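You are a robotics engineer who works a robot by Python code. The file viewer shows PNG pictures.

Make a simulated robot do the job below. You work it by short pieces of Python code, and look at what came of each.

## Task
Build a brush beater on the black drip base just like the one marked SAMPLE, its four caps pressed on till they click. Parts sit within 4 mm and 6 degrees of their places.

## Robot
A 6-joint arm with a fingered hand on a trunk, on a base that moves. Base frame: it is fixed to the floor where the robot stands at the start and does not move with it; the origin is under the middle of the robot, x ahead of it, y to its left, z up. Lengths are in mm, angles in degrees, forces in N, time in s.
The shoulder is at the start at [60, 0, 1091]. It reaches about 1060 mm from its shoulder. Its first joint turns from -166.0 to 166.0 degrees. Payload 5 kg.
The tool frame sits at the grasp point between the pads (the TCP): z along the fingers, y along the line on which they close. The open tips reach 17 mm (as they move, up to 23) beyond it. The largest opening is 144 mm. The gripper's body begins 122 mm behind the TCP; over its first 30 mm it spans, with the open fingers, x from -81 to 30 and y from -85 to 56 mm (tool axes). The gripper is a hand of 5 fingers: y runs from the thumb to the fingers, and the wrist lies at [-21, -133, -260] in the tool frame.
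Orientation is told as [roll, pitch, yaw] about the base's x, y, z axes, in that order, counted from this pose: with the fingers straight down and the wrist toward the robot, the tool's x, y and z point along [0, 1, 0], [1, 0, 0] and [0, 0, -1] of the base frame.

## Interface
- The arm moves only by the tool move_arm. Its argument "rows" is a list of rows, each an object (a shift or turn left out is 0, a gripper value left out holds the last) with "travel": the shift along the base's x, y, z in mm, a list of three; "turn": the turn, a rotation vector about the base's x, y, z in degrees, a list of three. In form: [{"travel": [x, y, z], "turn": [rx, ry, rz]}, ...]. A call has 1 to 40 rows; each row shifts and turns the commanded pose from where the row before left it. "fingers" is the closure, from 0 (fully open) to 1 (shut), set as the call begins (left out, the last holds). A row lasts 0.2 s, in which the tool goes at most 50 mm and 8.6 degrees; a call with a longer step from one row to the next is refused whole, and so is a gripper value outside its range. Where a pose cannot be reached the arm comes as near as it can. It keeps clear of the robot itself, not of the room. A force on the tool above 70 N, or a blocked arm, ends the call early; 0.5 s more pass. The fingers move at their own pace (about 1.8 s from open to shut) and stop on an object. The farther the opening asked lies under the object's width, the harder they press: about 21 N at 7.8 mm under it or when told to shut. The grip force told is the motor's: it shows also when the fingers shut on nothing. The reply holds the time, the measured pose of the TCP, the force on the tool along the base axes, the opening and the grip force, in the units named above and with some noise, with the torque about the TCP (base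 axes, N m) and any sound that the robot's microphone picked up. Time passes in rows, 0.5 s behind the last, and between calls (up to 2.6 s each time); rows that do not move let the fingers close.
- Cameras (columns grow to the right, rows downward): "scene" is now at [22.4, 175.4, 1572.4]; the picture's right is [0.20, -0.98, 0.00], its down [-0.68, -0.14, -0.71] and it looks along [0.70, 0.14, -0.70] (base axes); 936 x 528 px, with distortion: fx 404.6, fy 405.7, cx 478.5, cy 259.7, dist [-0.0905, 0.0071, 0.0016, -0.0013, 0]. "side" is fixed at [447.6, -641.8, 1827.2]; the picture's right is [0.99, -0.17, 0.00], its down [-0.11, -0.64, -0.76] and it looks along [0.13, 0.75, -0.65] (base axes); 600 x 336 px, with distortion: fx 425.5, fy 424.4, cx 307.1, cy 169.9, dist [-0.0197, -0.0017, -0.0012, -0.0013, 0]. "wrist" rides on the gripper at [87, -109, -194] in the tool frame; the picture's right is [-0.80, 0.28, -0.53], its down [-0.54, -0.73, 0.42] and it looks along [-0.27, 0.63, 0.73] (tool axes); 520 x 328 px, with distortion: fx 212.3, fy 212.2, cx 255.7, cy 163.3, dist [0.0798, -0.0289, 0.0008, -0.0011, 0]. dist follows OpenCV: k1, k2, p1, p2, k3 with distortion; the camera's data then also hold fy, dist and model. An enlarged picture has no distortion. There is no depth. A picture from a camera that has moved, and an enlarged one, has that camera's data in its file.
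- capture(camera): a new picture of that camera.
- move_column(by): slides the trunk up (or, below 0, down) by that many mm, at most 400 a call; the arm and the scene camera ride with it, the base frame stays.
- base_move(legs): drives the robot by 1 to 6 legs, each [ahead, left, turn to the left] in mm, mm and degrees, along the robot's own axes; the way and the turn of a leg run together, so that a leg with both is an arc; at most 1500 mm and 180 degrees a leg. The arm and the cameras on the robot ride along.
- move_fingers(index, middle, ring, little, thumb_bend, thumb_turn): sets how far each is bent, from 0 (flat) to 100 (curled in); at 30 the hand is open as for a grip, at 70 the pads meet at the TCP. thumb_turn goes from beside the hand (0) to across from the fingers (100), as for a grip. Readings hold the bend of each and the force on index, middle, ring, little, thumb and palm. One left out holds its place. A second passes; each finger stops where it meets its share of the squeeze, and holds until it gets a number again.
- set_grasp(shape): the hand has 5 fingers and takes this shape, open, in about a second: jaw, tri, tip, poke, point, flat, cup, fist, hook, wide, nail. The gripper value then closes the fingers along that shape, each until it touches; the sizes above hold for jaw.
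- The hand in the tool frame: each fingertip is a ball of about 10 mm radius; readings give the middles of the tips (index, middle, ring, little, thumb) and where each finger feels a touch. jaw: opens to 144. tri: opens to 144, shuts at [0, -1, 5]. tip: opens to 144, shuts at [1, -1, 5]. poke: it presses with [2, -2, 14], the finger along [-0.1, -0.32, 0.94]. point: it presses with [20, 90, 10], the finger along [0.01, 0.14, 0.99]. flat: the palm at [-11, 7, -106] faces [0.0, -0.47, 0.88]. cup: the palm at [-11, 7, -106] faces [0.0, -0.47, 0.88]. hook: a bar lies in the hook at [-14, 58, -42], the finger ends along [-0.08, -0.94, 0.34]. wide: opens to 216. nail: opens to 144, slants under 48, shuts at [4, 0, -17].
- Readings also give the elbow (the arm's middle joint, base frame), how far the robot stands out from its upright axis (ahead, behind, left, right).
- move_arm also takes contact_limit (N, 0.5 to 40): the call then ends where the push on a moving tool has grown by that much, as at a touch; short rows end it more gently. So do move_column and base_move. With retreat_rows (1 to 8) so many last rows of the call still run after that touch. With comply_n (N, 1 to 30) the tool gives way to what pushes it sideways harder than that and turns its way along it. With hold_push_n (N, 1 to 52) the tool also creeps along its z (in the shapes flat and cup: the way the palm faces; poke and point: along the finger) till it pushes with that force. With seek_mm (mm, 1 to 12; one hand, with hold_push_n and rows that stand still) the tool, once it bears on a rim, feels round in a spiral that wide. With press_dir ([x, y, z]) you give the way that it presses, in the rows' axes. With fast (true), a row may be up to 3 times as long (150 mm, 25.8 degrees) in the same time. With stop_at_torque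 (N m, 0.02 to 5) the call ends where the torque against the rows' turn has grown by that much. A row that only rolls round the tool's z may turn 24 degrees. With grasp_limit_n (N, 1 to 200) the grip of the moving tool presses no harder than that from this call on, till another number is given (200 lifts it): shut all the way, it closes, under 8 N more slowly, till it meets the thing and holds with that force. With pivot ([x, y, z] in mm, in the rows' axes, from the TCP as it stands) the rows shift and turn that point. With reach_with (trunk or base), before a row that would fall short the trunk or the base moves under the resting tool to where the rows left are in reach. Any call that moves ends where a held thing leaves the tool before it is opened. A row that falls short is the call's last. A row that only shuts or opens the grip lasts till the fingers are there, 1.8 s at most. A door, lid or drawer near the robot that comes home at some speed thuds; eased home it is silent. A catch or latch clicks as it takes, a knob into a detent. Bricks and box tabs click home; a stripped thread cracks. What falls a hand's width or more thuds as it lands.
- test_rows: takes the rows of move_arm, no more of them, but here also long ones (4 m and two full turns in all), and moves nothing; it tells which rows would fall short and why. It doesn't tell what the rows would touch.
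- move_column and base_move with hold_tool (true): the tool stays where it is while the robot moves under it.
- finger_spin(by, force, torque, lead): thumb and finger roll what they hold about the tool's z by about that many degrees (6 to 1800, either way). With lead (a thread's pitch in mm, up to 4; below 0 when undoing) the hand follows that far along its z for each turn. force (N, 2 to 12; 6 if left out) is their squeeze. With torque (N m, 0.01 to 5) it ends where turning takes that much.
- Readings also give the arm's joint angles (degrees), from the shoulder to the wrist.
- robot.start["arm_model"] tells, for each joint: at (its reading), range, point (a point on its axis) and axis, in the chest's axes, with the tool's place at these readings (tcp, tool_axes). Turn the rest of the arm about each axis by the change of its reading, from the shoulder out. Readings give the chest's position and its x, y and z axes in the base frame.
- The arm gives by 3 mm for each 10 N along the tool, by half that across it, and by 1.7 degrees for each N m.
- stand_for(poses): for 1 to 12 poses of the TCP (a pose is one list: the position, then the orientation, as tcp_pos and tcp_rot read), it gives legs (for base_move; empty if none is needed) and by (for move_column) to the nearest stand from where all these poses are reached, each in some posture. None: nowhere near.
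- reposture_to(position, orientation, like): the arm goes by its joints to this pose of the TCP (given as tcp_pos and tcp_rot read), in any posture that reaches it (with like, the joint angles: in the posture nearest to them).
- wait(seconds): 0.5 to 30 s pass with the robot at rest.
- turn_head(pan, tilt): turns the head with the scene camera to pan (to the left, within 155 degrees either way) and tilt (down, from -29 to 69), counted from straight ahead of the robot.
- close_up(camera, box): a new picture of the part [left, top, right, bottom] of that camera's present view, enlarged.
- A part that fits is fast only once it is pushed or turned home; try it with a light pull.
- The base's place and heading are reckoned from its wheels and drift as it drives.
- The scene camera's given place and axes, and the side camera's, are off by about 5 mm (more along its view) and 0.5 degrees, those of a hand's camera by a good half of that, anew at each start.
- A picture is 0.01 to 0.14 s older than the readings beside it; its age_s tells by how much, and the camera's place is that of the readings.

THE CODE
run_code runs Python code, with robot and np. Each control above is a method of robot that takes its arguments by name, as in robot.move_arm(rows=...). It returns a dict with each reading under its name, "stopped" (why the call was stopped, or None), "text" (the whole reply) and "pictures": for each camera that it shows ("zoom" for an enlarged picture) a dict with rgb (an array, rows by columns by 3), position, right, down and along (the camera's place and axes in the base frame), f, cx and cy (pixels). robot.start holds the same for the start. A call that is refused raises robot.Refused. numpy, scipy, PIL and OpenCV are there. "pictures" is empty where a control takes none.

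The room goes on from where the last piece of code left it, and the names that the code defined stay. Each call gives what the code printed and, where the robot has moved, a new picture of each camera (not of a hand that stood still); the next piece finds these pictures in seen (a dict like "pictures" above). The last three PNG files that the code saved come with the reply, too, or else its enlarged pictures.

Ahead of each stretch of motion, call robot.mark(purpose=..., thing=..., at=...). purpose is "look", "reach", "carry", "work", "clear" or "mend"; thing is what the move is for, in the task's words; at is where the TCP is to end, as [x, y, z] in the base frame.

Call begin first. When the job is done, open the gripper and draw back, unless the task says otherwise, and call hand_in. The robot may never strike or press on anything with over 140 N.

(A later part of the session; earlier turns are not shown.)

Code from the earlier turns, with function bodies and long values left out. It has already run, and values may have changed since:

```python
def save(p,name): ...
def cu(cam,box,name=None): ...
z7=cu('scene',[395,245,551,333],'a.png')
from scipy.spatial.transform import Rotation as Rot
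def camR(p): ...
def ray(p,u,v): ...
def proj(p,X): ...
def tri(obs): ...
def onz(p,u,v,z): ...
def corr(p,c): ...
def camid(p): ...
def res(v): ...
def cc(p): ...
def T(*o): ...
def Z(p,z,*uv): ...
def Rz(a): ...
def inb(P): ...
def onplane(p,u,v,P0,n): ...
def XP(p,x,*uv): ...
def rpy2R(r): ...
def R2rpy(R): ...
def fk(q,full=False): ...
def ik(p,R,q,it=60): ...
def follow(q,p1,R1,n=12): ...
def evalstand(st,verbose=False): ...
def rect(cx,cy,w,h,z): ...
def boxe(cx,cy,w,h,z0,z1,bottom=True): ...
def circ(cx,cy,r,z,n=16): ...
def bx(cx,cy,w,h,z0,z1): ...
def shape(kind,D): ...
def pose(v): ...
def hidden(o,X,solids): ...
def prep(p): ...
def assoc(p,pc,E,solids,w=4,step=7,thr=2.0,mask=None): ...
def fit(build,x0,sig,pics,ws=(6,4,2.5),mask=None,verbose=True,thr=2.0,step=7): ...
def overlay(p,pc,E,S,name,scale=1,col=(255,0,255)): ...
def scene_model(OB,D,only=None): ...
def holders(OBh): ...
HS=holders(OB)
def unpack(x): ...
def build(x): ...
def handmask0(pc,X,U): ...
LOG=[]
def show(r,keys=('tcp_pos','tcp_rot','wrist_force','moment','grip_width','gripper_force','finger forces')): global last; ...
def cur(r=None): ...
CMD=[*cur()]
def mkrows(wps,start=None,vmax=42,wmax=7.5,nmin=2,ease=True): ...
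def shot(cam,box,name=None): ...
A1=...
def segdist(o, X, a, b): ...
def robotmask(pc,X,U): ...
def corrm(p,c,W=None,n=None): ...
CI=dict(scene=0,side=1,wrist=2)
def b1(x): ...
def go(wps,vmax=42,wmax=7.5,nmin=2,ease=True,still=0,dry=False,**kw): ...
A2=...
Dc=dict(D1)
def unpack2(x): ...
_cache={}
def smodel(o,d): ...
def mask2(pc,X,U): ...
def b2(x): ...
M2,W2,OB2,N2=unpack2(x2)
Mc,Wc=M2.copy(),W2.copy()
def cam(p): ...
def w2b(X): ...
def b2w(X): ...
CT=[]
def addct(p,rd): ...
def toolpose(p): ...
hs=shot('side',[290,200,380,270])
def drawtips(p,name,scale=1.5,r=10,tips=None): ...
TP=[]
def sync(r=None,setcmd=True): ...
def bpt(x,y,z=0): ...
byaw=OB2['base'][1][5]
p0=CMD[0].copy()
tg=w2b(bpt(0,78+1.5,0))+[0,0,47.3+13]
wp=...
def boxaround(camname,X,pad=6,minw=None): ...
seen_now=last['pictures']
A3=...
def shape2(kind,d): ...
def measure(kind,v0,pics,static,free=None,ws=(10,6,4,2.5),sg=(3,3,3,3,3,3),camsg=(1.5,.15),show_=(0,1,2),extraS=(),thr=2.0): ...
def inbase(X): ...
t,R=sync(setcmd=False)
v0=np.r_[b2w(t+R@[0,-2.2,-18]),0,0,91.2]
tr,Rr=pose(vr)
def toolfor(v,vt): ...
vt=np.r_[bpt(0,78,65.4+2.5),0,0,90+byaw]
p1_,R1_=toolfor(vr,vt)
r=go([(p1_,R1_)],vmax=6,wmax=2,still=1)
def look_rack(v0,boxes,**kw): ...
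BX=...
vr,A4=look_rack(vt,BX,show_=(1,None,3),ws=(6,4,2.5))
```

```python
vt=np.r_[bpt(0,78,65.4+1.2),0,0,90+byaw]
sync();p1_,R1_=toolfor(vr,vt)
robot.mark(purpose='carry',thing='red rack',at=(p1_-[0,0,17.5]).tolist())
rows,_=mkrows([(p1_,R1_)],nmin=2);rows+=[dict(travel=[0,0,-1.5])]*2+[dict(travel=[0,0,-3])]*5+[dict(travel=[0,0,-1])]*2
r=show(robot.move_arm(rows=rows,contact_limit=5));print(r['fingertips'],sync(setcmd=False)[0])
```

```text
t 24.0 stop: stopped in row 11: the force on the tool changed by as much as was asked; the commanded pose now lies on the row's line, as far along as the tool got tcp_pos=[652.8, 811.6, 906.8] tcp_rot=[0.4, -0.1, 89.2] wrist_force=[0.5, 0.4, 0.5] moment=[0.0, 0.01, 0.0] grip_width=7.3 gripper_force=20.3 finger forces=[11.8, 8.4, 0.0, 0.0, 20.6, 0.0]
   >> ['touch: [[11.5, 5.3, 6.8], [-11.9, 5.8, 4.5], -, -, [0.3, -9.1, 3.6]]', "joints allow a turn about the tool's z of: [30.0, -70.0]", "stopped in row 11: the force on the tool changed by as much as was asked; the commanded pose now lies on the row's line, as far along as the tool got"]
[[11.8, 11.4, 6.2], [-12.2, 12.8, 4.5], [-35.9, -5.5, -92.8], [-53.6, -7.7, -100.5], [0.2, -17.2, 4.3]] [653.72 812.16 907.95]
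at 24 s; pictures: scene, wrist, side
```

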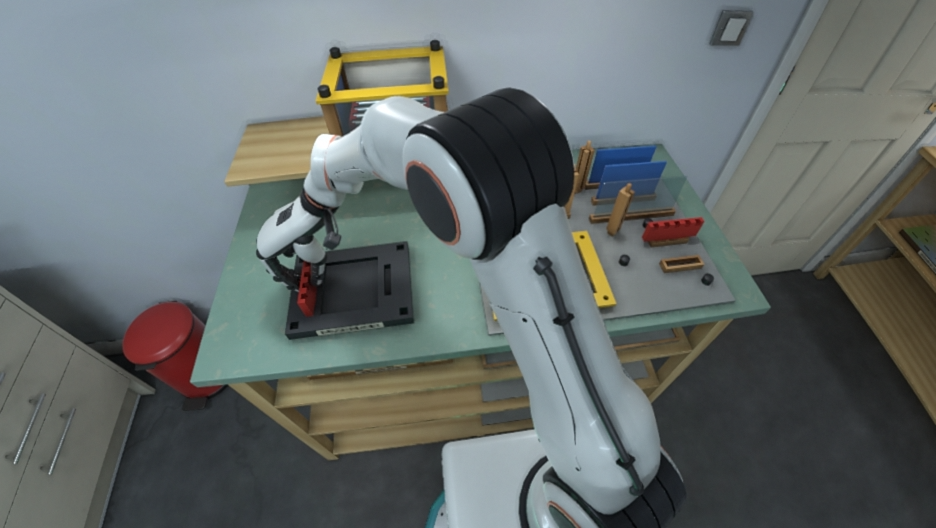

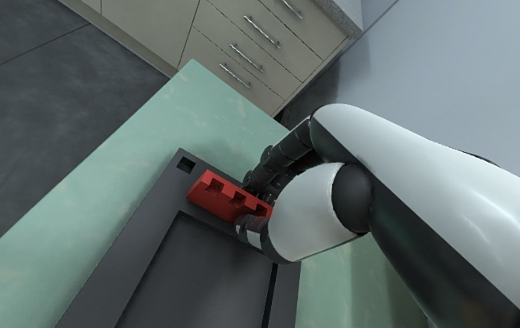

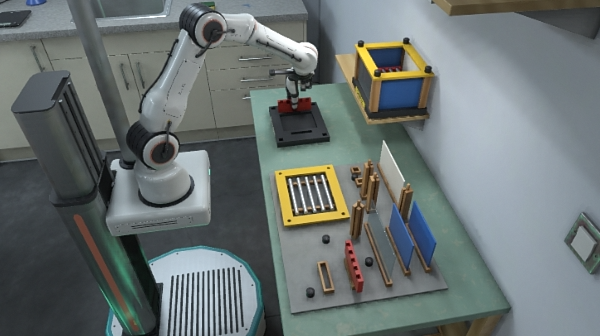

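```python
vt=np.r_[bpt(0,78,49.4),0,0,90+byaw]
vr,A5=look_rack(vt,BX,show_=(1,2,None),ws=(6,4,2.5))
print(np.array(CT).mean(0),np.array(CT).std(0))
```

```text
n [453, 336, 296, 239, 219] med [0.19, 0.21, 0.15, 0.23, 0.1]
pose [649.53 811.   925.18  -0.     0.24  90.67] sd [0.1  0.12 0.19 0.11 0.11 0.08]
{'scene': array([ 0.83, -1.69,  0.28,  0.1 ,  0.06,  0.06]), 'side': array([ 0.36,  0.22, -1.67,  0.05,  0.  , -0.  ]), 'wrist': array([ 0.89,  0.01, -1.47,  0.14, -0.04,  0.07])}
tongue bottom in base [  0.33  78.07 -15.38] yaw 89.59691328293509
[  87.43 -108.83 -193.8   -35.     45.95  142.24] [0.92 1.17 0.71 0.1  0.13 0.1 ]
at 24 s; pictures: a.png, b.png
```

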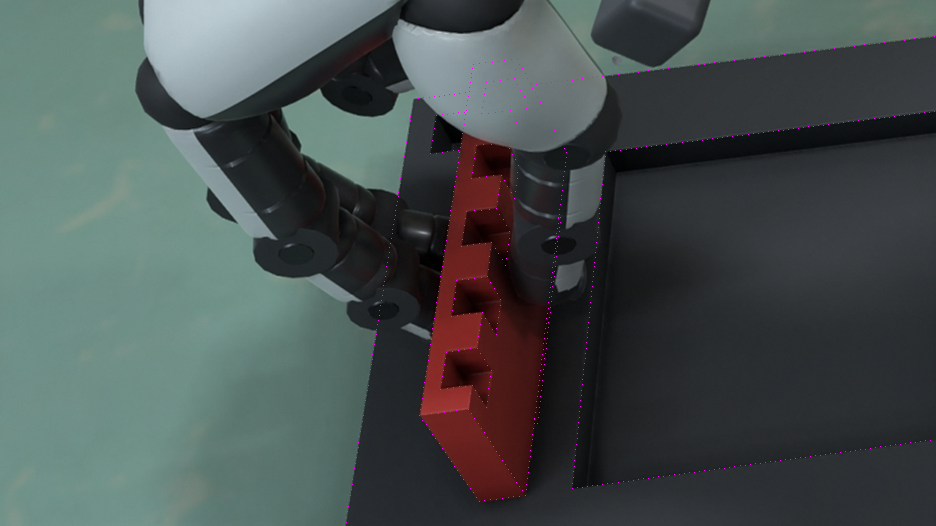

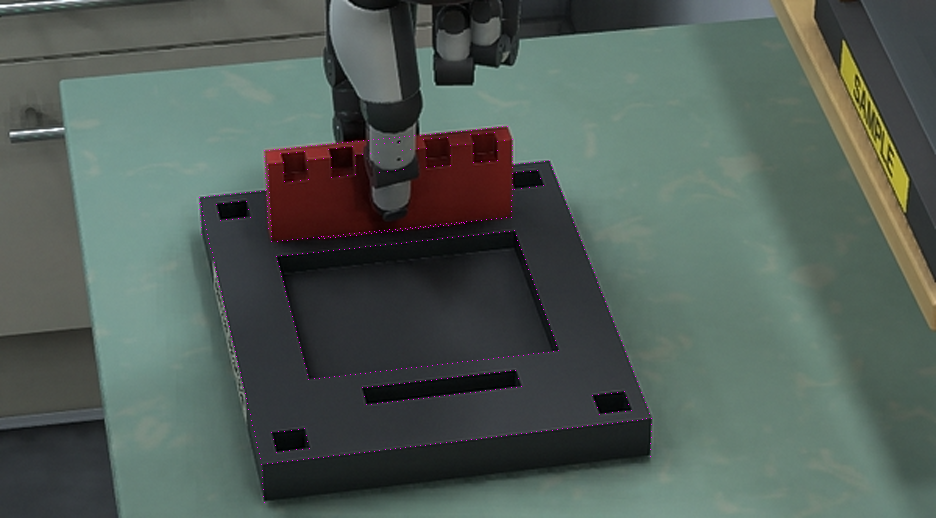

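```python
t,R=cur(hs['rd'])
def intool(p,u,v,xt):
    t,R=cur(p['rd']);t=b2w(t);X=onplane(cam(p),u,v,t+R[:,0]*xt,R[:,0]);return (X-t)@R
q=A2[3]
print('index DIP,PIP,MCP',intool(q,414,216,20),intool(q,435,156,21),intool(q,505,68,22))
print('outer PIP, MCP',intool(q,420,148,11),intool(q,497,60,11),intool(q,560,33,0))
print('thumb IP, MCP',intool(q,538,336,10),intool(q,585,284,12),'outer',intool(q,600,338,0),intool(q,655,285,0),intool(q,676,200,0))
def sync(r=None,k=1.0):
    r=r or last;t,R=cur(r);p=(r.get('pictures') or {}).get('wrist')
    if p is not None:
        if not any(r is q for q in TP): addct(p,r);TP.append(r)
        t2,R2=toolpose(p);t=(t+t2)/2;R=Rot.from_matrix([R,R2]).mean().as_matrix()
    if k>0: CMD[:]=[CMD[0]+k*(t-CMD[0]),Rot.from_rotvec(k*Rot.from_matrix(R@CMD[1].T).as_rotvec()).as_matrix()@CMD[1]]
    return t,R
def go(wps,vmax=42,wmax=7.5,nmin=2,ease=True,still=0,pre=0,dry=False,**kw):
    rows,end=mkrows(wps,None,vmax,wmax,nmin,ease);rows=[dict(travel=[0,0,0])]*pre+rows+[dict(travel=[0,0,0])]*still
    t=robot.test_rows(rows=rows)['text']
    if dry: print(len(rows),t);return
    if not t.startswith('every row'): raise RuntimeError(t)
    r=show(robot.move_arm(rows=rows,**kw))
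    if r['stopped'] is None and 'out of reach' not in r['text']:
        CMD[:]=list(end);t,R=sync(r,0);print('   cmd',CMD[0],R2rpy(CMD[1]),'err',t-CMD[0],np.degrees(Rot.from_matrix(R@CMD[1].T).as_rotvec()),'rows',len(rows));sync(r,.3)
    else: sync(r,1);print('   now',CMD[0],R2rpy(CMD[1]))
    return r
def toolfor(v,vt):
    t,R=CMD;a,Ra=pose(v);b,Rb=pose(vt);dR=Rb@Ra.T
    return w2b(b)+dR@(t-w2b(a)),dR@R
OB2['r1']=('rack',list(vr));Dc['rh']=49.7;_cache.clear()
sync();p0=CMD[0].copy()
tg=w2b([684.06,7.82,905])+[1,0,0];print(tg)
wp=[(p0+[0,0,20],None),(p0+[0,-5,55],None),([650,500,1010],[0,0,50]),([625,170,1010],[0,0,3]),([655,20,990],[0,0,0]),(tg+[0,0,45],[0,0,0]),(tg,[0,0,0])]
go(wp,dry=True)
```

```text
index DIP,PIP,MCP [20.   52.51 -4.15] [ 21.    59.32 -41.  ] [  22.     46.21 -109.43]
outer PIP, MCP [ 11.    82.51 -24.31] [ 11.    64.97 -97.83] [   0.     49.89 -124.84]
thumb IP, MCP [ 10.   -47.06 -19.32] [ 12.   -53.12 -63.36] outer [  0.   -67.35 -39.69] [  0.   -73.2  -82.57] [   0.    -55.72 -117.93]
[690.19   7.35 905.09]
25 every row is in reach
fingertips at the last pose, as now bent (base frame): [[701.0, 19.0, 900.0], [702.0, -5.0, 900.0], [683.0, -29.0, 998.0], [682.0, -46.0, 1005.0], [672.0, 7.0, 902.0]]
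at 24 s; pictures: scene, wrist, side
```

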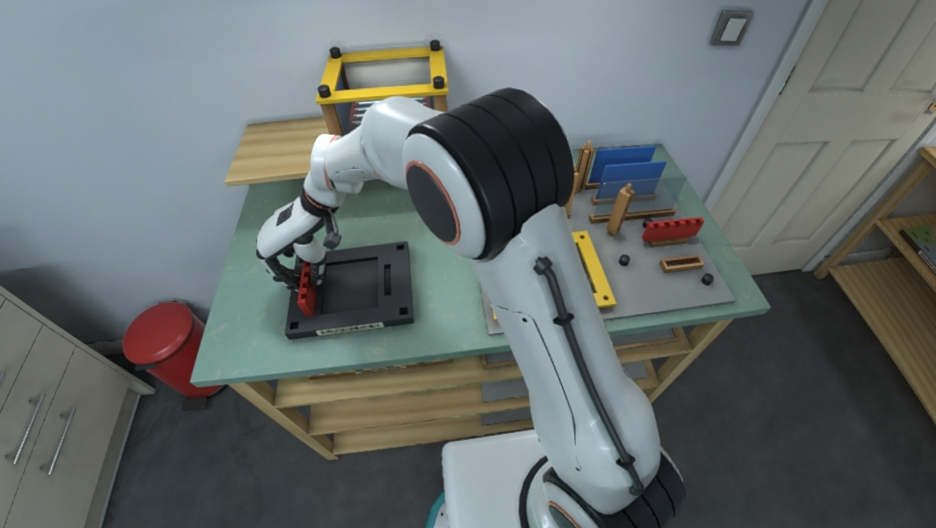

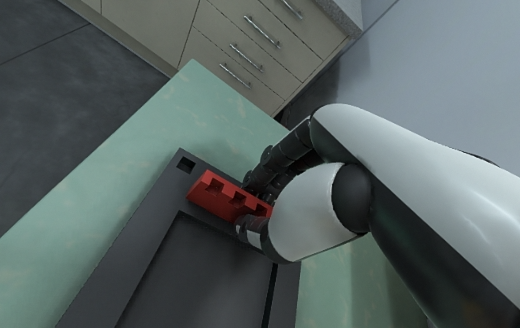

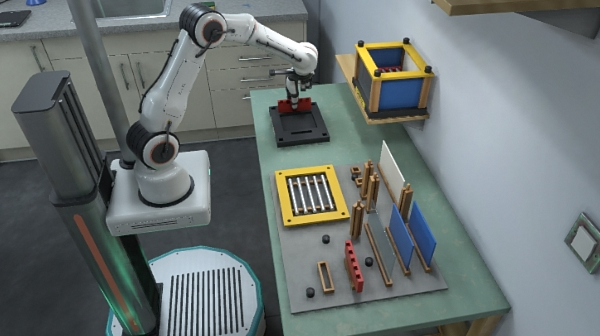

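```python
robot.mark(purpose='clear',thing='red rack',at=(p0+[0,0,55]).tolist())
r=show(robot.move_arm(rows=[dict(travel=[0,0,0])],fingers=0.76));print(r['fingertips'])
wp=[(p0+[0,0,20],None),(p0+[0,-5,55],None),([645,500,1010],[0,0,50]),([615,190,1020],[0,0,4]),([630,60,1005],[0,0,0]),(tg+[-6,0,55],[0,0,0]),(tg+[0,0,25],[0,0,0]),(tg,[0,0,0])]
robot.mark(purpose='reach',thing='second red rack',at=tg.tolist())
r=go(wp,still=1);print(r['fingertips'])
hw=shot('wrist',[170,150,310,280],'a.png');hc=shot('scene',[630,180,730,270],'b.png')
```

```text
t 25.7 stop: None tcp_pos=[652.7, 811.6, 906.4] tcp_rot=[0.5, 0.0, 89.0] wrist_force=[0.0, 0.5, 0.2] moment=[0.01, 0.02, 0.0] grip_width=35.1 gripper_force=0.1 finger forces=[0.0, 0.0, 0.0, 0.1, 0.0, 0.0]
   >> ['mean force: [0.04, 0.09, 0.43]', "joints allow a turn about the tool's z of: [30.0, -70.0]"]
[[12.2, 27.1, 5.3], [-13.1, 26.5, 5.8], [-35.5, -10.2, -80.1], [-52.1, -10.6, -88.3], [-0.7, -29.1, 3.8]]
t 32.0 stop: None tcp_pos=[688.1, 6.2, 904.9] tcp_rot=[0.2, 0.0, 0.1] wrist_force=[-0.2, 0.8, -0.1] moment=[-0.03, -0.01, 0.01] grip_width=35.1 gripper_force=0.0 finger forces=[0.0, 0.0, 0.0, 0.0, 0.0, 0.1]
   >> ["joints allow a turn about the tool's z of: [20.0, -80.0]"]
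   cmd [690.19   7.35 905.09] [0. 0. 0.] err [-2.09 -1.15 -0.19] [0.2 0.  0.1] rows 26
[[12.2, 27.1, 5.3], [-13.1, 26.5, 5.8], [-35.0, -10.5, -78.4], [-52.1, -10.6, -88.3], [-0.7, -29.1, 3.8]]
at 32 s; pictures: scene, wrist, side, a.png, b.png
```

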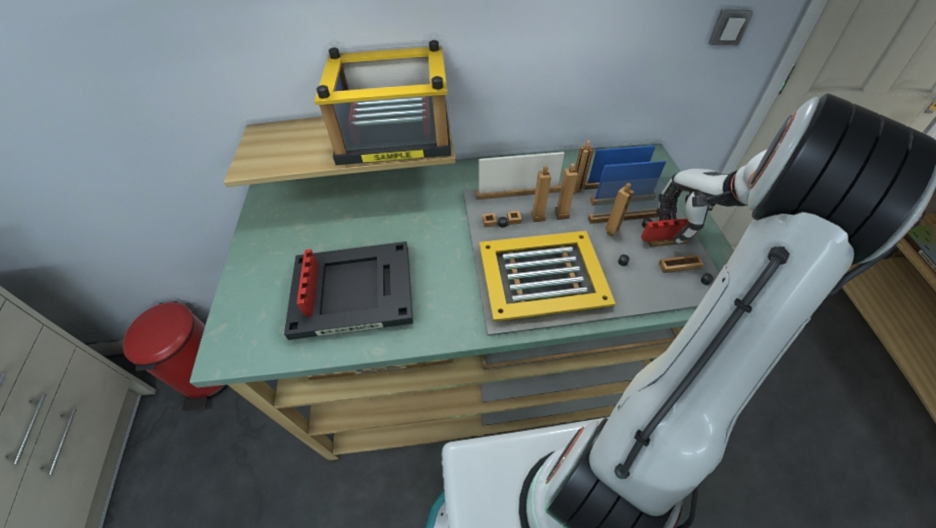

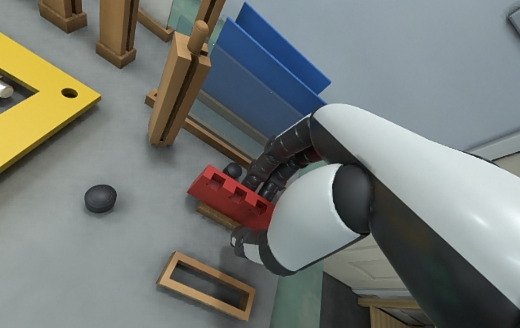

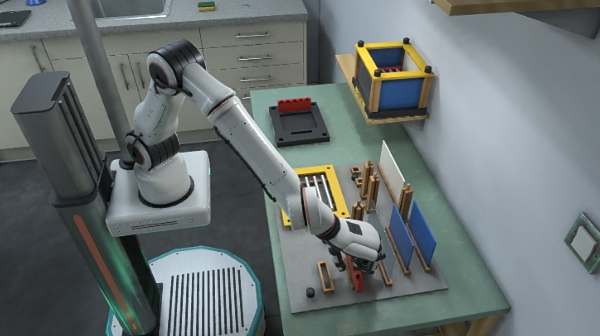

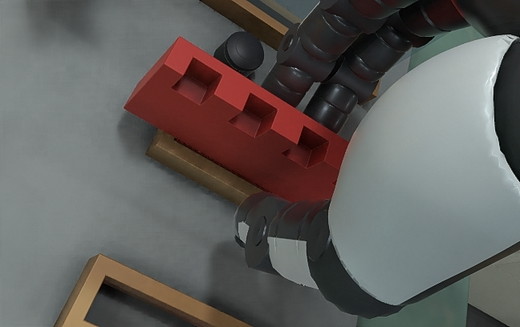

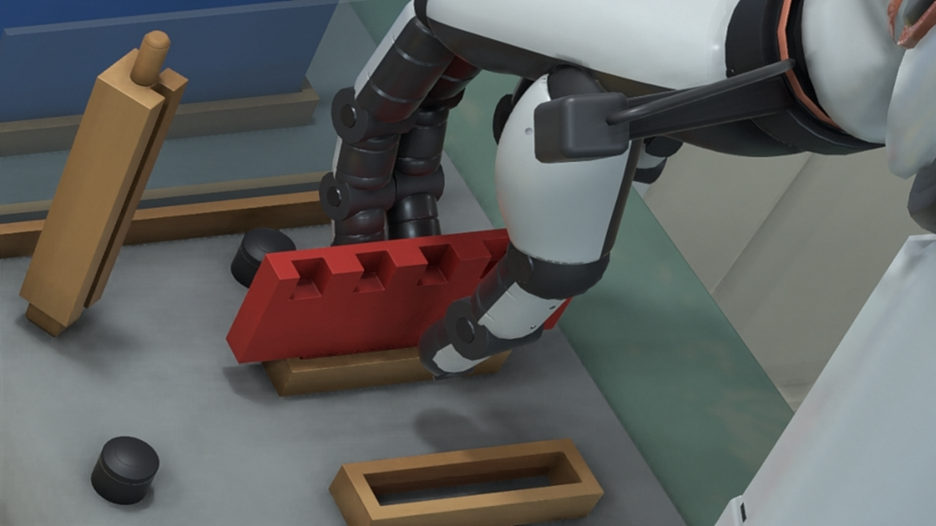

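```python
def sync(r=None,k=1.0):
    r=r or last;t,R=cur(r);p=robot.capture(camera='wrist')['pictures']['wrist']
    if not any(r is q for q in TP): addct(p,r);TP.append(r)
    t2,R2=toolpose(p);t=(t+t2)/2;R=Rot.from_matrix([R,R2]).mean().as_matrix()
    if k>0: CMD[:]=[CMD[0]+k*(t-CMD[0]),Rot.from_rotvec(k*Rot.from_matrix(R@CMD[1].T).as_rotvec()).as_matrix()@CMD[1]]
    return t,R
A6=[shot('wrist',[0,0,240,230]),shot('scene',[275,235,431,345]),shot('scene',[470,222,626,325]),hw,hc]
print(sync(k=.7))
r=show(robot.move_arm(rows=[dict(travel=[0,0,0])],fingers=1.0));print(r['fingertips']);print(sync(k=.3)[0])
assert r['gripper_force']>12 and r['grip_width']>4
p0=CMD[0].copy();tg=w2b(bpt(0,-78,0))+[0,0,47.3+10];print(tg)
wp=[(p0+[0,0,12],None),(p0+[-2,0,34],None),([630,20,975],[0,0,0]),([610,170,985],[0,0,-4]),([645,440,985],[0,0,-50]),(tg+[0,-25,25],[0,0,-90+byaw]),(tg,[0,0,-90+byaw])]
robot.mark(purpose='carry',thing='second red rack',at=tg.tolist())
r=go(wp,still=1);print(r['fingertips'],r['joint angles'])
```

```text
(array([688.28,   6.37, 905.32]), array([[-0.,  1.,  0.],
       [ 1.,  0.,  0.],
       [ 0.,  0., -1.]]))
t 33.5 stop: None tcp_pos=[688.4, 6.1, 904.7] tcp_rot=[0.2, 0.0, 0.1] wrist_force=[1.0, 0.5, -0.5] moment=[0.01, -0.03, 0.01] grip_width=9.7 gripper_force=21.2 finger forces=[5.9, 8.8, 0.0, 0.0, 13.7, 0.0]
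   >> ['mean force: [0.41, -0.03, 0.32]', 'touch: [[11.8, 8.9, 5.3], [-12.6, 8.3, 5.9], -, -, [0.4, -5.4, 4.0]]', "joints allow a turn about the tool's z of: [20.0, -80.0]"]
[[13.1, 15.5, 5.2], [-11.5, 15.3, 5.5], [-34.8, -9.9, -80.8], [-50.6, -10.5, -89.9], [0.4, -13.5, 3.6]]
[688.52   6.27 905.03]
[657.18 654.2  932.56]
t 39.6 stop: None tcp_pos=[658.4, 655.0, 933.3] tcp_rot=[-0.1, 0.2, -88.7] wrist_force=[-0.6, -0.2, -1.2] moment=[0.01, -0.01, 0.01] grip_width=8.5 gripper_force=20.9 finger forces=[9.8, 10.4, 0.1, 0.0, 20.1, 0.1]
   >> ['touch: [[12.4, 7.6, 5.1], [-13.2, 6.5, 6.1], -, -, [0.0, -6.1, 4.4]]', "joints allow a turn about the tool's z of: [100.0, -100.0]"]
   cmd [657.18 654.2  932.56] [  0.     0.   -88.93] err [ 0.64  0.78 -0.18] [0.21 0.05 0.22] rows 23
[[11.5, 15.1, 5.3], [-12.2, 14.6, 5.9], [-36.6, -6.0, -93.2], [-50.9, -6.4, -99.8], [0.4, -13.5, 3.6]] [-41.9, 33.4, 0.0, 86.4, -59.9, 104.7, 106.0]
at 40 s; pictures: scene, wrist, side, 107_zoom.png, 108_zoom.png, 109_zoom.png
```

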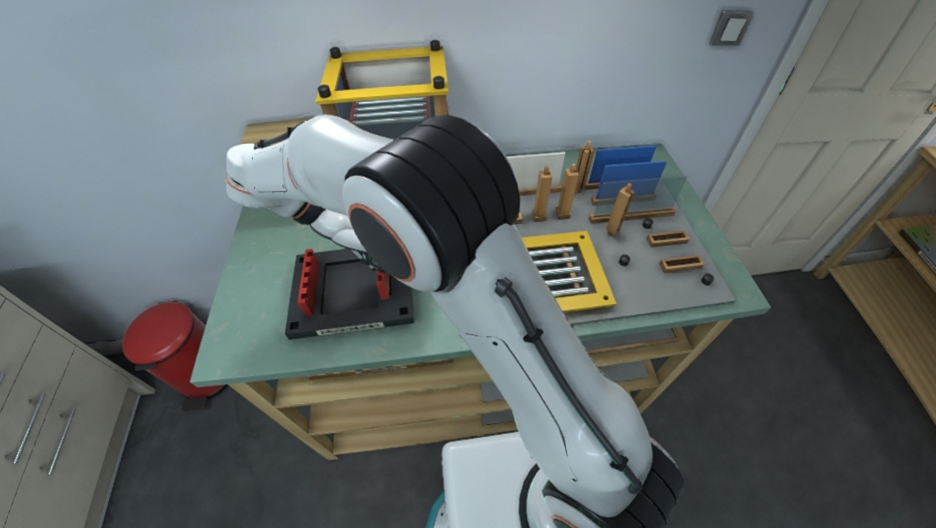

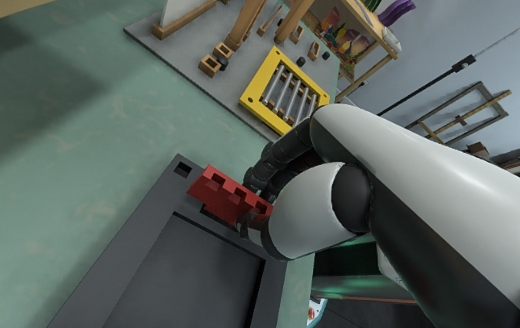

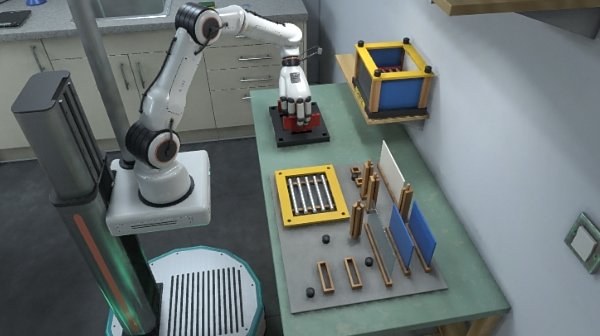

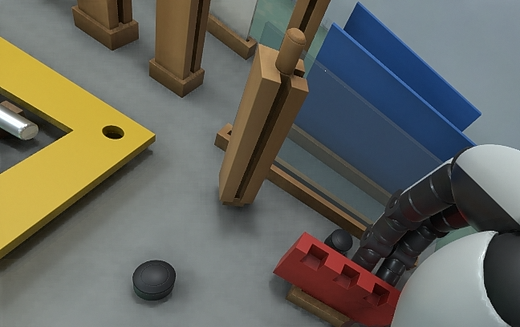

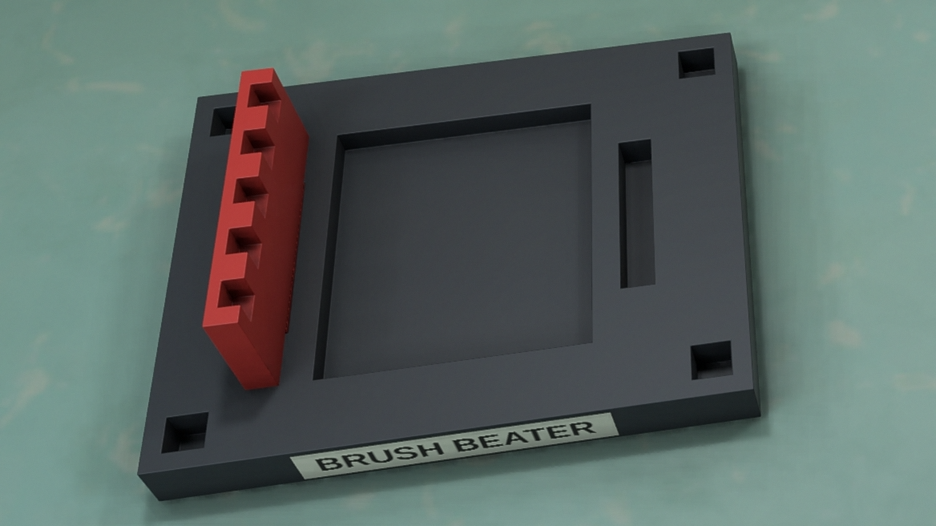

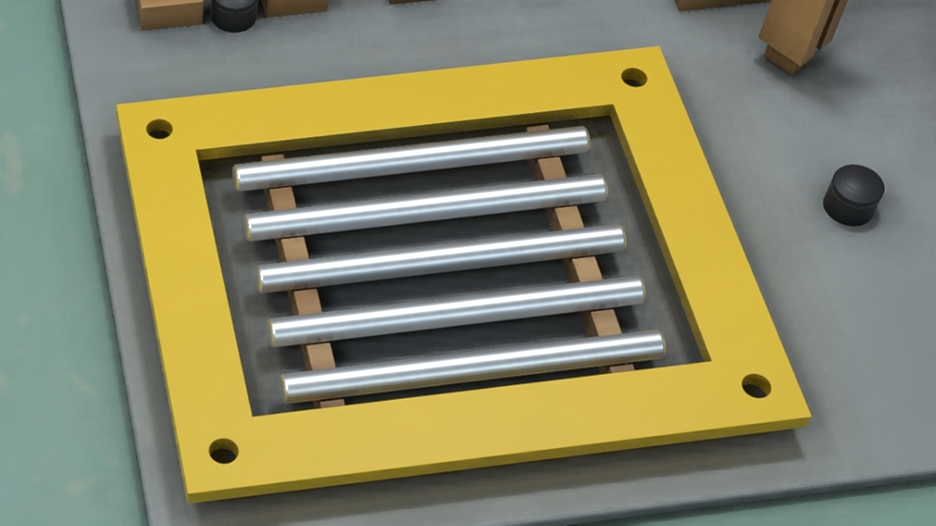

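```python
print([ (p['position'],p['along']) for p in (A1[0],A2[0],A3[0],A4[0],A5[0],A6[1])])
SCN={}  # true pose of the scene camera in the world, kept while trunk and head stand
c=cam(A2[0]);SCN.update({k:np.array(c[k]) for k in('position','right','down','along')})
def cam(p,n=None):
    if p['cam']=='scene':
        q=dict(p);q.update(p.get('true',SCN));q=corrm(q,np.zeros(6),None,n);q['raw']=p;return q
    return corrm(p,Mc[CI[p['cam']]],Wc if (p['moved'] and p['cam']!='side') else None,n)
def shot(camn,box,name=None):
    p=dict(cu(camn,box,name));p['cam']=camn;p['moved']=True;p['shot']=len(LOG);p['rd']=last
    if camn=='scene': p['true']=dict(SCN)
    return p
INB={}  # parts on the base: poses in the base's frame
def compose(vb,v):
    t,R=pose(vb);a,Ra=pose(v);return np.r_[t+R@a,Rot.from_matrix(R@Ra).as_euler('xyz',degrees=True)]
def relative(vb,v):
    t,R=pose(vb);a,Ra=pose(v);return np.r_[(a-t)@R,Rot.from_matrix(R.T@Ra).as_euler('xyz',degrees=True)]
WD=[]
def measure(kind,v0,pics,static=(),ws=(10,6,4,2.5),sg=(3,3,3,3,3,3),show_=(0,1,2),thr=2.0,usebase=True,fitin=(),bsg=1.5,keep=True,fixsg=(.3,.03)):
    """fit a part's pose (world), the base's pose, and a small offset per camera"""
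    global byaw
    st={k:OB2[k] for k in static};cs=sorted({p['cam'] for p in pics});vb0=np.array(OB2['base'][1],float)
    Es,Ss=smodel(st,Dc) if st else (np.zeros((0,2,3)),[])
    loc={'base':('base',[0]*6)};loc.update(INB);El,Sl=smodel(loc,Dc)
    if fitin!='all': El=smodel({k:loc[k] for k in('base',*fitin)},Dc)[0]
    e,s=shape2(kind,Dc) if kind else (np.zeros((0,2,3)),np.zeros((0,2,3)))
    def b(x):
        t,R=pose(x[:6]);vb=vb0.copy();vb[[0,1,5]]+=x[6:9];tb,Rb=pose(vb)
        E=[Es,e@R.T+t]+([El@Rb.T+tb] if usebase else [])
        return np.concatenate(E),Ss+HS+[(tb+Rb@a,Rb@Ra,ss) for a,Ra,ss in Sl]+[(t,R,s)],[cam(p,x[9+6*cs.index(p['cam']):][:6]) for p in pics]
    csg=sum([([2]*3+[.2]*3) if c=='wrist' else ([fixsg[0]]*3+[fixsg[1]]*3) for c in cs],[])
    x,sd=fit(b,np.r_[v0,0,0,0,np.zeros(6*len(cs))],np.r_[sg,[bsg,bsg,bsg/3],csg],pics,ws=ws,mask=robotmask,thr=thr)
    print('pose',x[:6],'sd',sd[:6],'base moved',x[6:9]);print({c:x[9+6*i:][:6] for i,c in enumerate(cs)})
    E,S,cams=b(x)
    if usebase and keep:
        vb=vb0.copy();vb[[0,1,5]]+=x[6:9];OB2['base']=('base',list(vb));byaw=vb[5]
    if 'wrist' in cs and keep:
        j=[p['cam'] for p in pics].index('wrist');WD.append((pics[j],cams[j]))
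    for j,n in zip(show_,'abc'):
        if j is not None: overlay(pics[j],cams[j],E,S,n+'.png',936/pics[j]['rgb'].shape[1])
    return x[:6]
INB['r1']=('rack',[0,78,49.8,0,0,90]);del OB2['r1'],OB2['r2']
sA=shot('side',[265,160,375,230])
_=measure(None,np.zeros(6),A6[:3]+[sA],static=('frame','p1','p2','p4','clear','b1','b2'),fitin=('r1',),show_=())
A7=[shot('scene',[270,225,426,345]),shot('side',[255,80,355,150]),shot('wrist',[150,145,280,260]),shot('wrist',[40,150,300,328]),shot('wrist',[120,0,330,140])]
t,R=CMD;v0=np.r_[b2w(t+R@[0,0.7,-18]),0,0,-89]
vr=measure('rack',v0,A7,static=('frame','p1','p2'),fitin=('r1',),show_=(0,1,2))
def rackinfo(v):
    tr,Rr=pose(v);print('tongue bottom in base',inbase(tr+Rr@[0,0,-65.7]),'rel',relative(OB2['base'][1],v))
rackinfo(vr)
```

```text
[(array([ 141. ,  525.7, 1561.8]), array([ 0.61, -0.08, -0.79])), (array([ 142. ,  524. , 1561.9]), array([ 0.61, -0.08, -0.79])), (array([ 142.9,  527.2, 1561.6]), array([ 0.61, -0.08, -0.79])), (array([ 142.9,  527.3, 1561.6]), array([ 0.61, -0.08, -0.79])), (array([ 142.8,  527.1, 1561.6]), array([ 0.61, -0.08, -0.79])), (array([ 142.5,  523.8, 1561.9]), array([ 0.61, -0.08, -0.79]))]
n [496, 696, 718, 696] med [0.08, 0.26, 0.11, 0.1]
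pose [0. 0. 0. 0. 0. 0.] sd [3. 3. 3. 3. 3. 3.] base moved [ 0.07 -0.08 -0.03]
{'scene': array([ 0.53, -0.15, -0.11,  0.01,  0.01, -0.01]), 'side': array([ 0.11,  0.03, -0.01, -0.  ,  0.  , -0.  ]), 'wrist': array([-1.08, -0.38, -0.54, -0.03,  0.06, -0.01])}
n [363, 249, 255, 235, 227] med [0.29, 0.2, 0.21, 0.17, 0.16]
pose [652.44 654.35 951.17  -0.13   0.2  -89.56] sd [0.27 0.34 0.2  0.16 0.2  0.22] base moved [-0.18 -0.1  -0.01]
{'scene': array([ 0.11,  0.36, -0.14,  0.04,  0.01,  0.04]), 'side': array([-0.  ,  0.06, -0.02, -0.  , -0.  , -0.  ]), 'wrist': array([-1.24, -0.37,  0.81, -0.03,  0.01,  0.05])}
tongue bottom in base [  0.32 -77.92  10.3 ] rel [  0.47 -78.15  76.    -0.13   0.2  -90.59]
at 40 s; pictures: a.png, b.png, c.png
```

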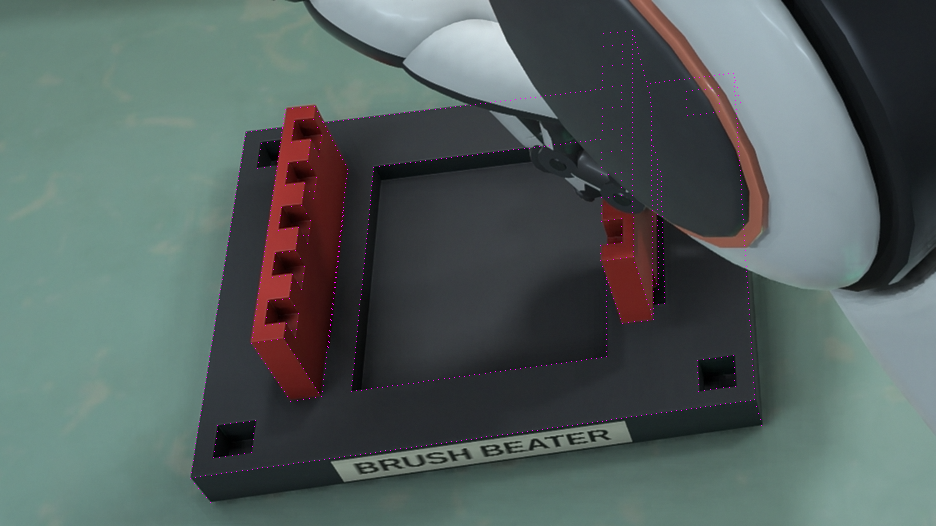

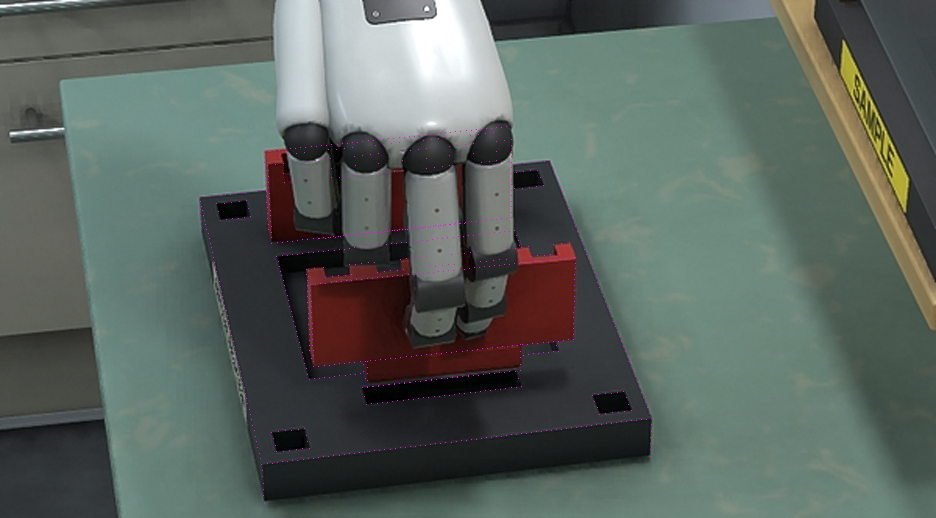

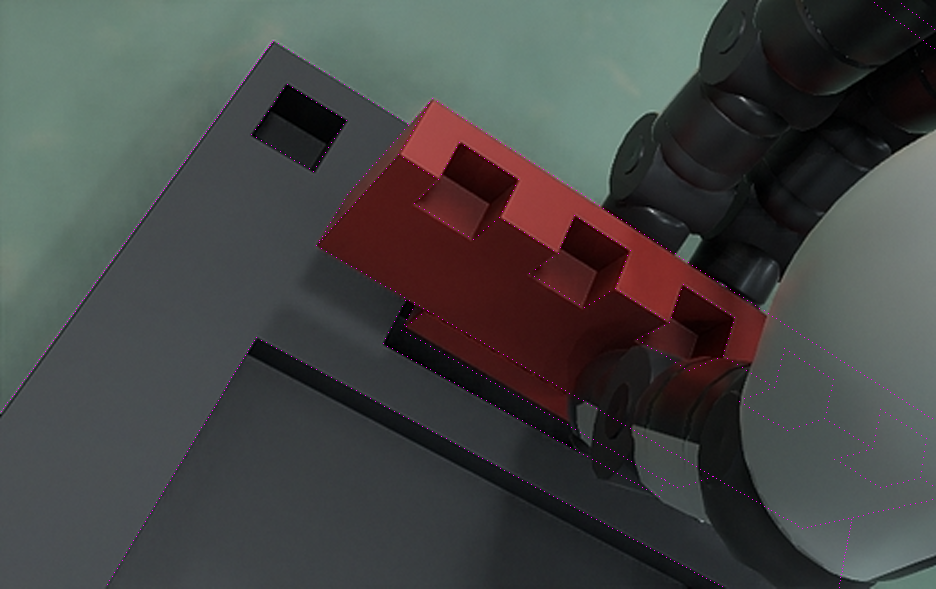

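```python
def cam(p,n=None): return corrm(p,Mc[CI[p['cam']]],Wc if (p['moved'] and p['cam']!='side') else None,n)
def inb_pose(v): return compose(OB2['base'][1],v)
def lower(vr,vt,down,limit=5,first=None,vmax=6,**kw):
    """bring the held part to vt, then straight down by 'down' mm with a contact limit"""
    p1_,R1_=toolfor(vr,vt)
    rows,_=mkrows([(p1_,R1_)],vmax=vmax,wmax=2,nmin=2,ease=False);steps=[1.2,1.2,1.6]
    while sum(steps)<down-2.01: steps.append(min(3.5,down-2-sum(steps)))
    steps+=[1,1];rows+=[dict(travel=[0,0,-s]) for s in steps]
    r=show(robot.move_arm(rows=rows,contact_limit=limit,**kw))
    CMD[:]=[p1_-[0,0,sum(steps)],R1_];t,R=sync(r,0)
    if r['stopped']: CMD[0][2]=t[2]
    print('sank',p1_[2]-t[2],'of',down,'err',t-CMD[0]);return r,p1_[2]-t[2]
vt=inb_pose([0,-78,65.7+1.5,0,0,-90])
r,s=lower(vr,vt,19.5);print(r['fingertips'])
A8=[shot('scene',[270,225,426,345]),shot('side',[255,80,355,150]),shot('wrist',[150,145,280,260]),shot('wrist',[40,150,300,328])]
vr=measure('rack',vt-[0,0,s,0,0,0],A8,fitin=('r1',),show_=(None,1,2),fixsg=(1,.1),bsg=.3);rackinfo(vr)
```

```text
t 42.6 stop: stopped in row 11: the force on the tool changed by as much as was asked; the commanded pose now lies on the row's line, as far along as the tool got tcp_pos=[657.4, 654.9, 908.2] tcp_rot=[-0.2, -0.4, -88.2] wrist_force=[0.3, 0.2, 0.7] moment=[-0.02, 0.02, 0.02] grip_width=8.6 gripper_force=21.2 finger forces=[10.2, 10.7, 0.0, 0.0, 20.7, 0.1]
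   >> ['touch: [[11.6, 8.1, 4.7], [-13.0, 6.8, 6.2], -, -, [0.2, -6.1, 4.1]]', "joints allow a turn about the tool's z of: [100.0, -100.0]", "stopped in row 11: the force on the tool changed by as much as was asked; the commanded pose now lies on the row's line, as far along as the tool got"]
sank 15.866457404801395 of 19.5 err [0.36 0.46 0.  ]
[[11.5, 15.1, 5.3], [-12.2, 14.6, 5.9], [-36.6, -6.0, -93.2], [-50.9, -6.4, -99.8], [0.4, -13.5, 3.6]]
n [344, 198, 240, 223] med [0.22, 0.17, 0.18, 0.21]
pose [651.49 655.27 924.81   0.57   0.23 -90.25] sd [0.31 0.38 0.24 0.19 0.25 0.25] base moved [ 0.01  0.02 -0.01]
{'scene': array([ 0.55, -0.59, -0.98,  0.06, -0.  ,  0.  ]), 'side': array([-0.08,  0.52, -0.15, -0.01,  0.  , -0.01]), 'wrist': array([-2.09, -0.83, -0.17,  0.03, -0.15, -0.04])}
tongue bottom in base [  0.21 -76.99 -16.05] rel [ -0.45 -77.23  49.65   0.57   0.23 -91.27]
at 43 s; pictures: scene, wrist, side, b.png, c.png
```

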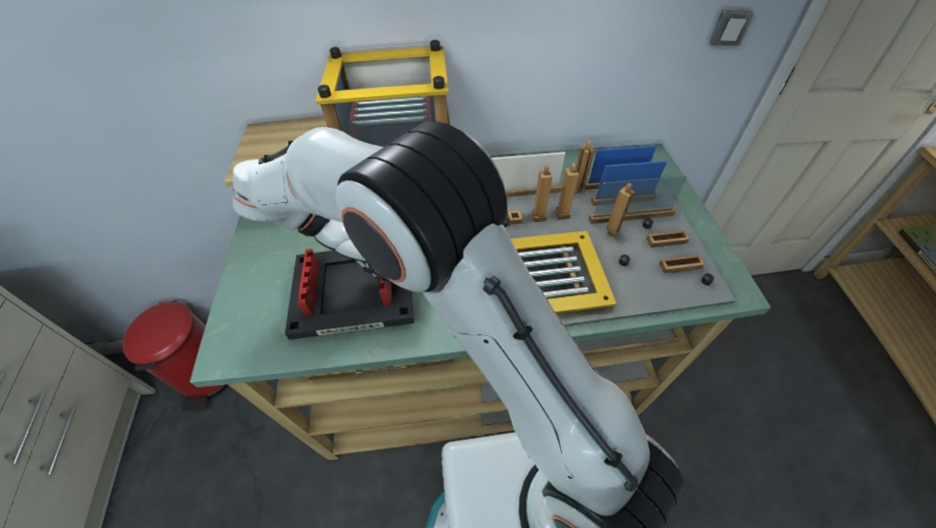

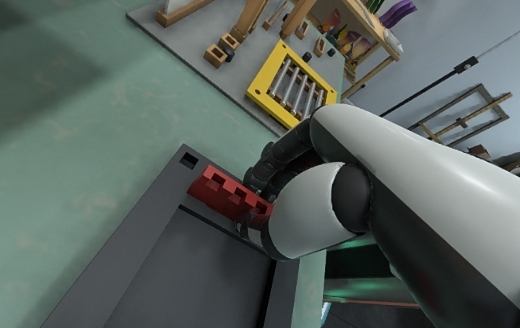

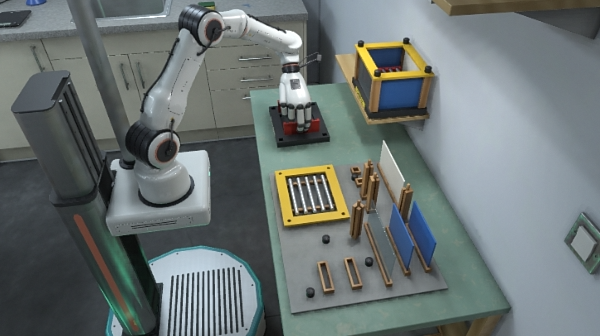

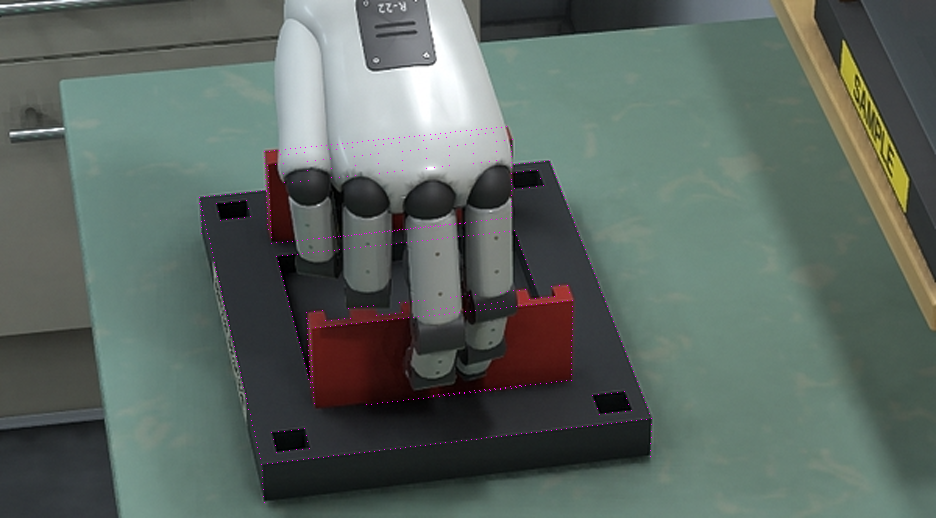

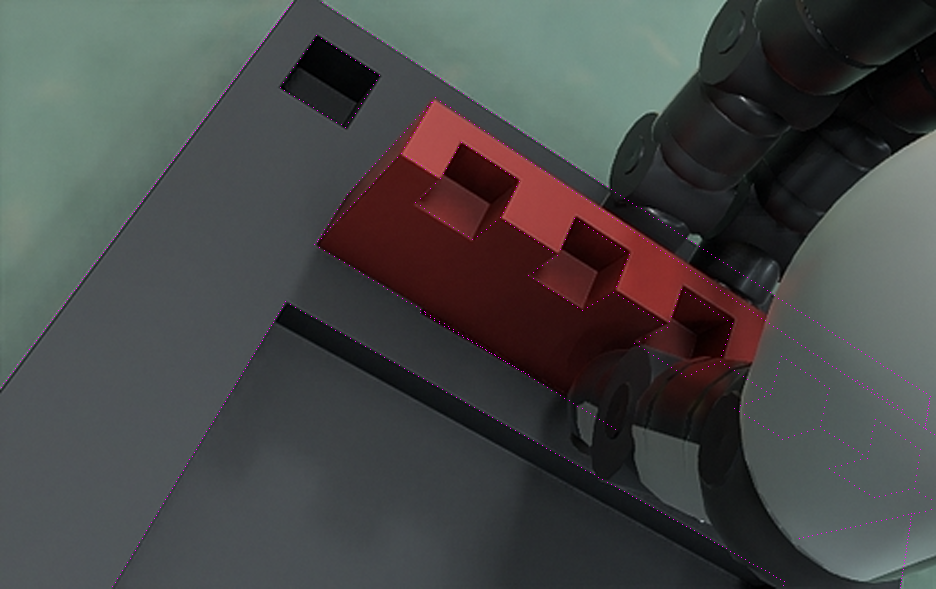

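```python
INB['r2']=('rack',[0,-78,49.8,0,0,-90])
def tooltri(*o):
    X,r=tri([(cam(p),u,v) for p,u,v in o]);t,R=cur(o[0][0]['rd']);return np.r_[(w2b(X)-t)@R,r.max()]
print('bend68 PIP',tooltri((A3[1],261,191),(A3[3],722/1.8,52/1.8)),'DIP',tooltri((A3[1],349,252),(A3[3],624/1.8,174/1.8)),'thumb IP',tooltri((A3[1],531,179),(A3[3],613/1.8,421/1.8)))
print('bend57 DIP',tooltri((hs_:=A2[3],414,216),(A2[6],311,59)),'thumb IP',tooltri((A2[3],538,336),(A2[6],275,247)))
for k in(0,1,2,3,4):
    pass
f=A2[1]
L=[(235,177),(247,226),(259,277),(271,331),(284,388)];Rr=[(589,140),(606,187),(625,238),(644,291),(664,345)]
print(np.array([onz(cam(f),u,v,871) for u,v in L]));print(np.array([onz(cam(f),u,v,871) for u,v in Rr]))
def TT(*o):
    X,r=tri([(cam(p),u,v) for p,u,v in o]);return np.r_[X,r.max()]
print('cradle',TT((f,267,189),(z7,334,167)),TT((f,290,186),(z7,359,170)),TT((f,302,344),(z7,281,317)),TT((f,329,342),(z7,308,320)))
a=shot('scene',[495,240,560,277],'a.png');b=shot('side',[280,195,345,231],'b.png');c=shot('wrist',[235,40,335,135],'c.png')
```

```text
bend68 PIP [ 27.24  31.75 -49.23   1.26] DIP [ 24.58  20.85 -14.24   1.28] thumb IP [ 15.07 -33.21 -26.43   0.65]
bend57 DIP [22.59 48.4  -6.43  1.55] thumb IP [ 15.42 -50.27 -24.63   1.03]
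[[681.04 401.18 871.  ]
 [653.85 400.82 871.  ]
 [626.64 400.67 871.  ]
 [598.98 400.8  871.  ]
 [570.92 400.8  871.  ]]
[[679.43 242.51 871.  ]
 [652.67 242.69 871.  ]
 [624.68 242.64 871.  ]
 [596.76 242.9  871.  ]
 [569.39 242.9  871.  ]]
cradle [679.09 386.81 864.29   1.17] [679.6  376.41 864.03   1.25] [597.77 387.28 862.89   1.43] [596.5  376.2  864.61   1.82]
at 43 s; pictures: a.png, b.png, c.png
```

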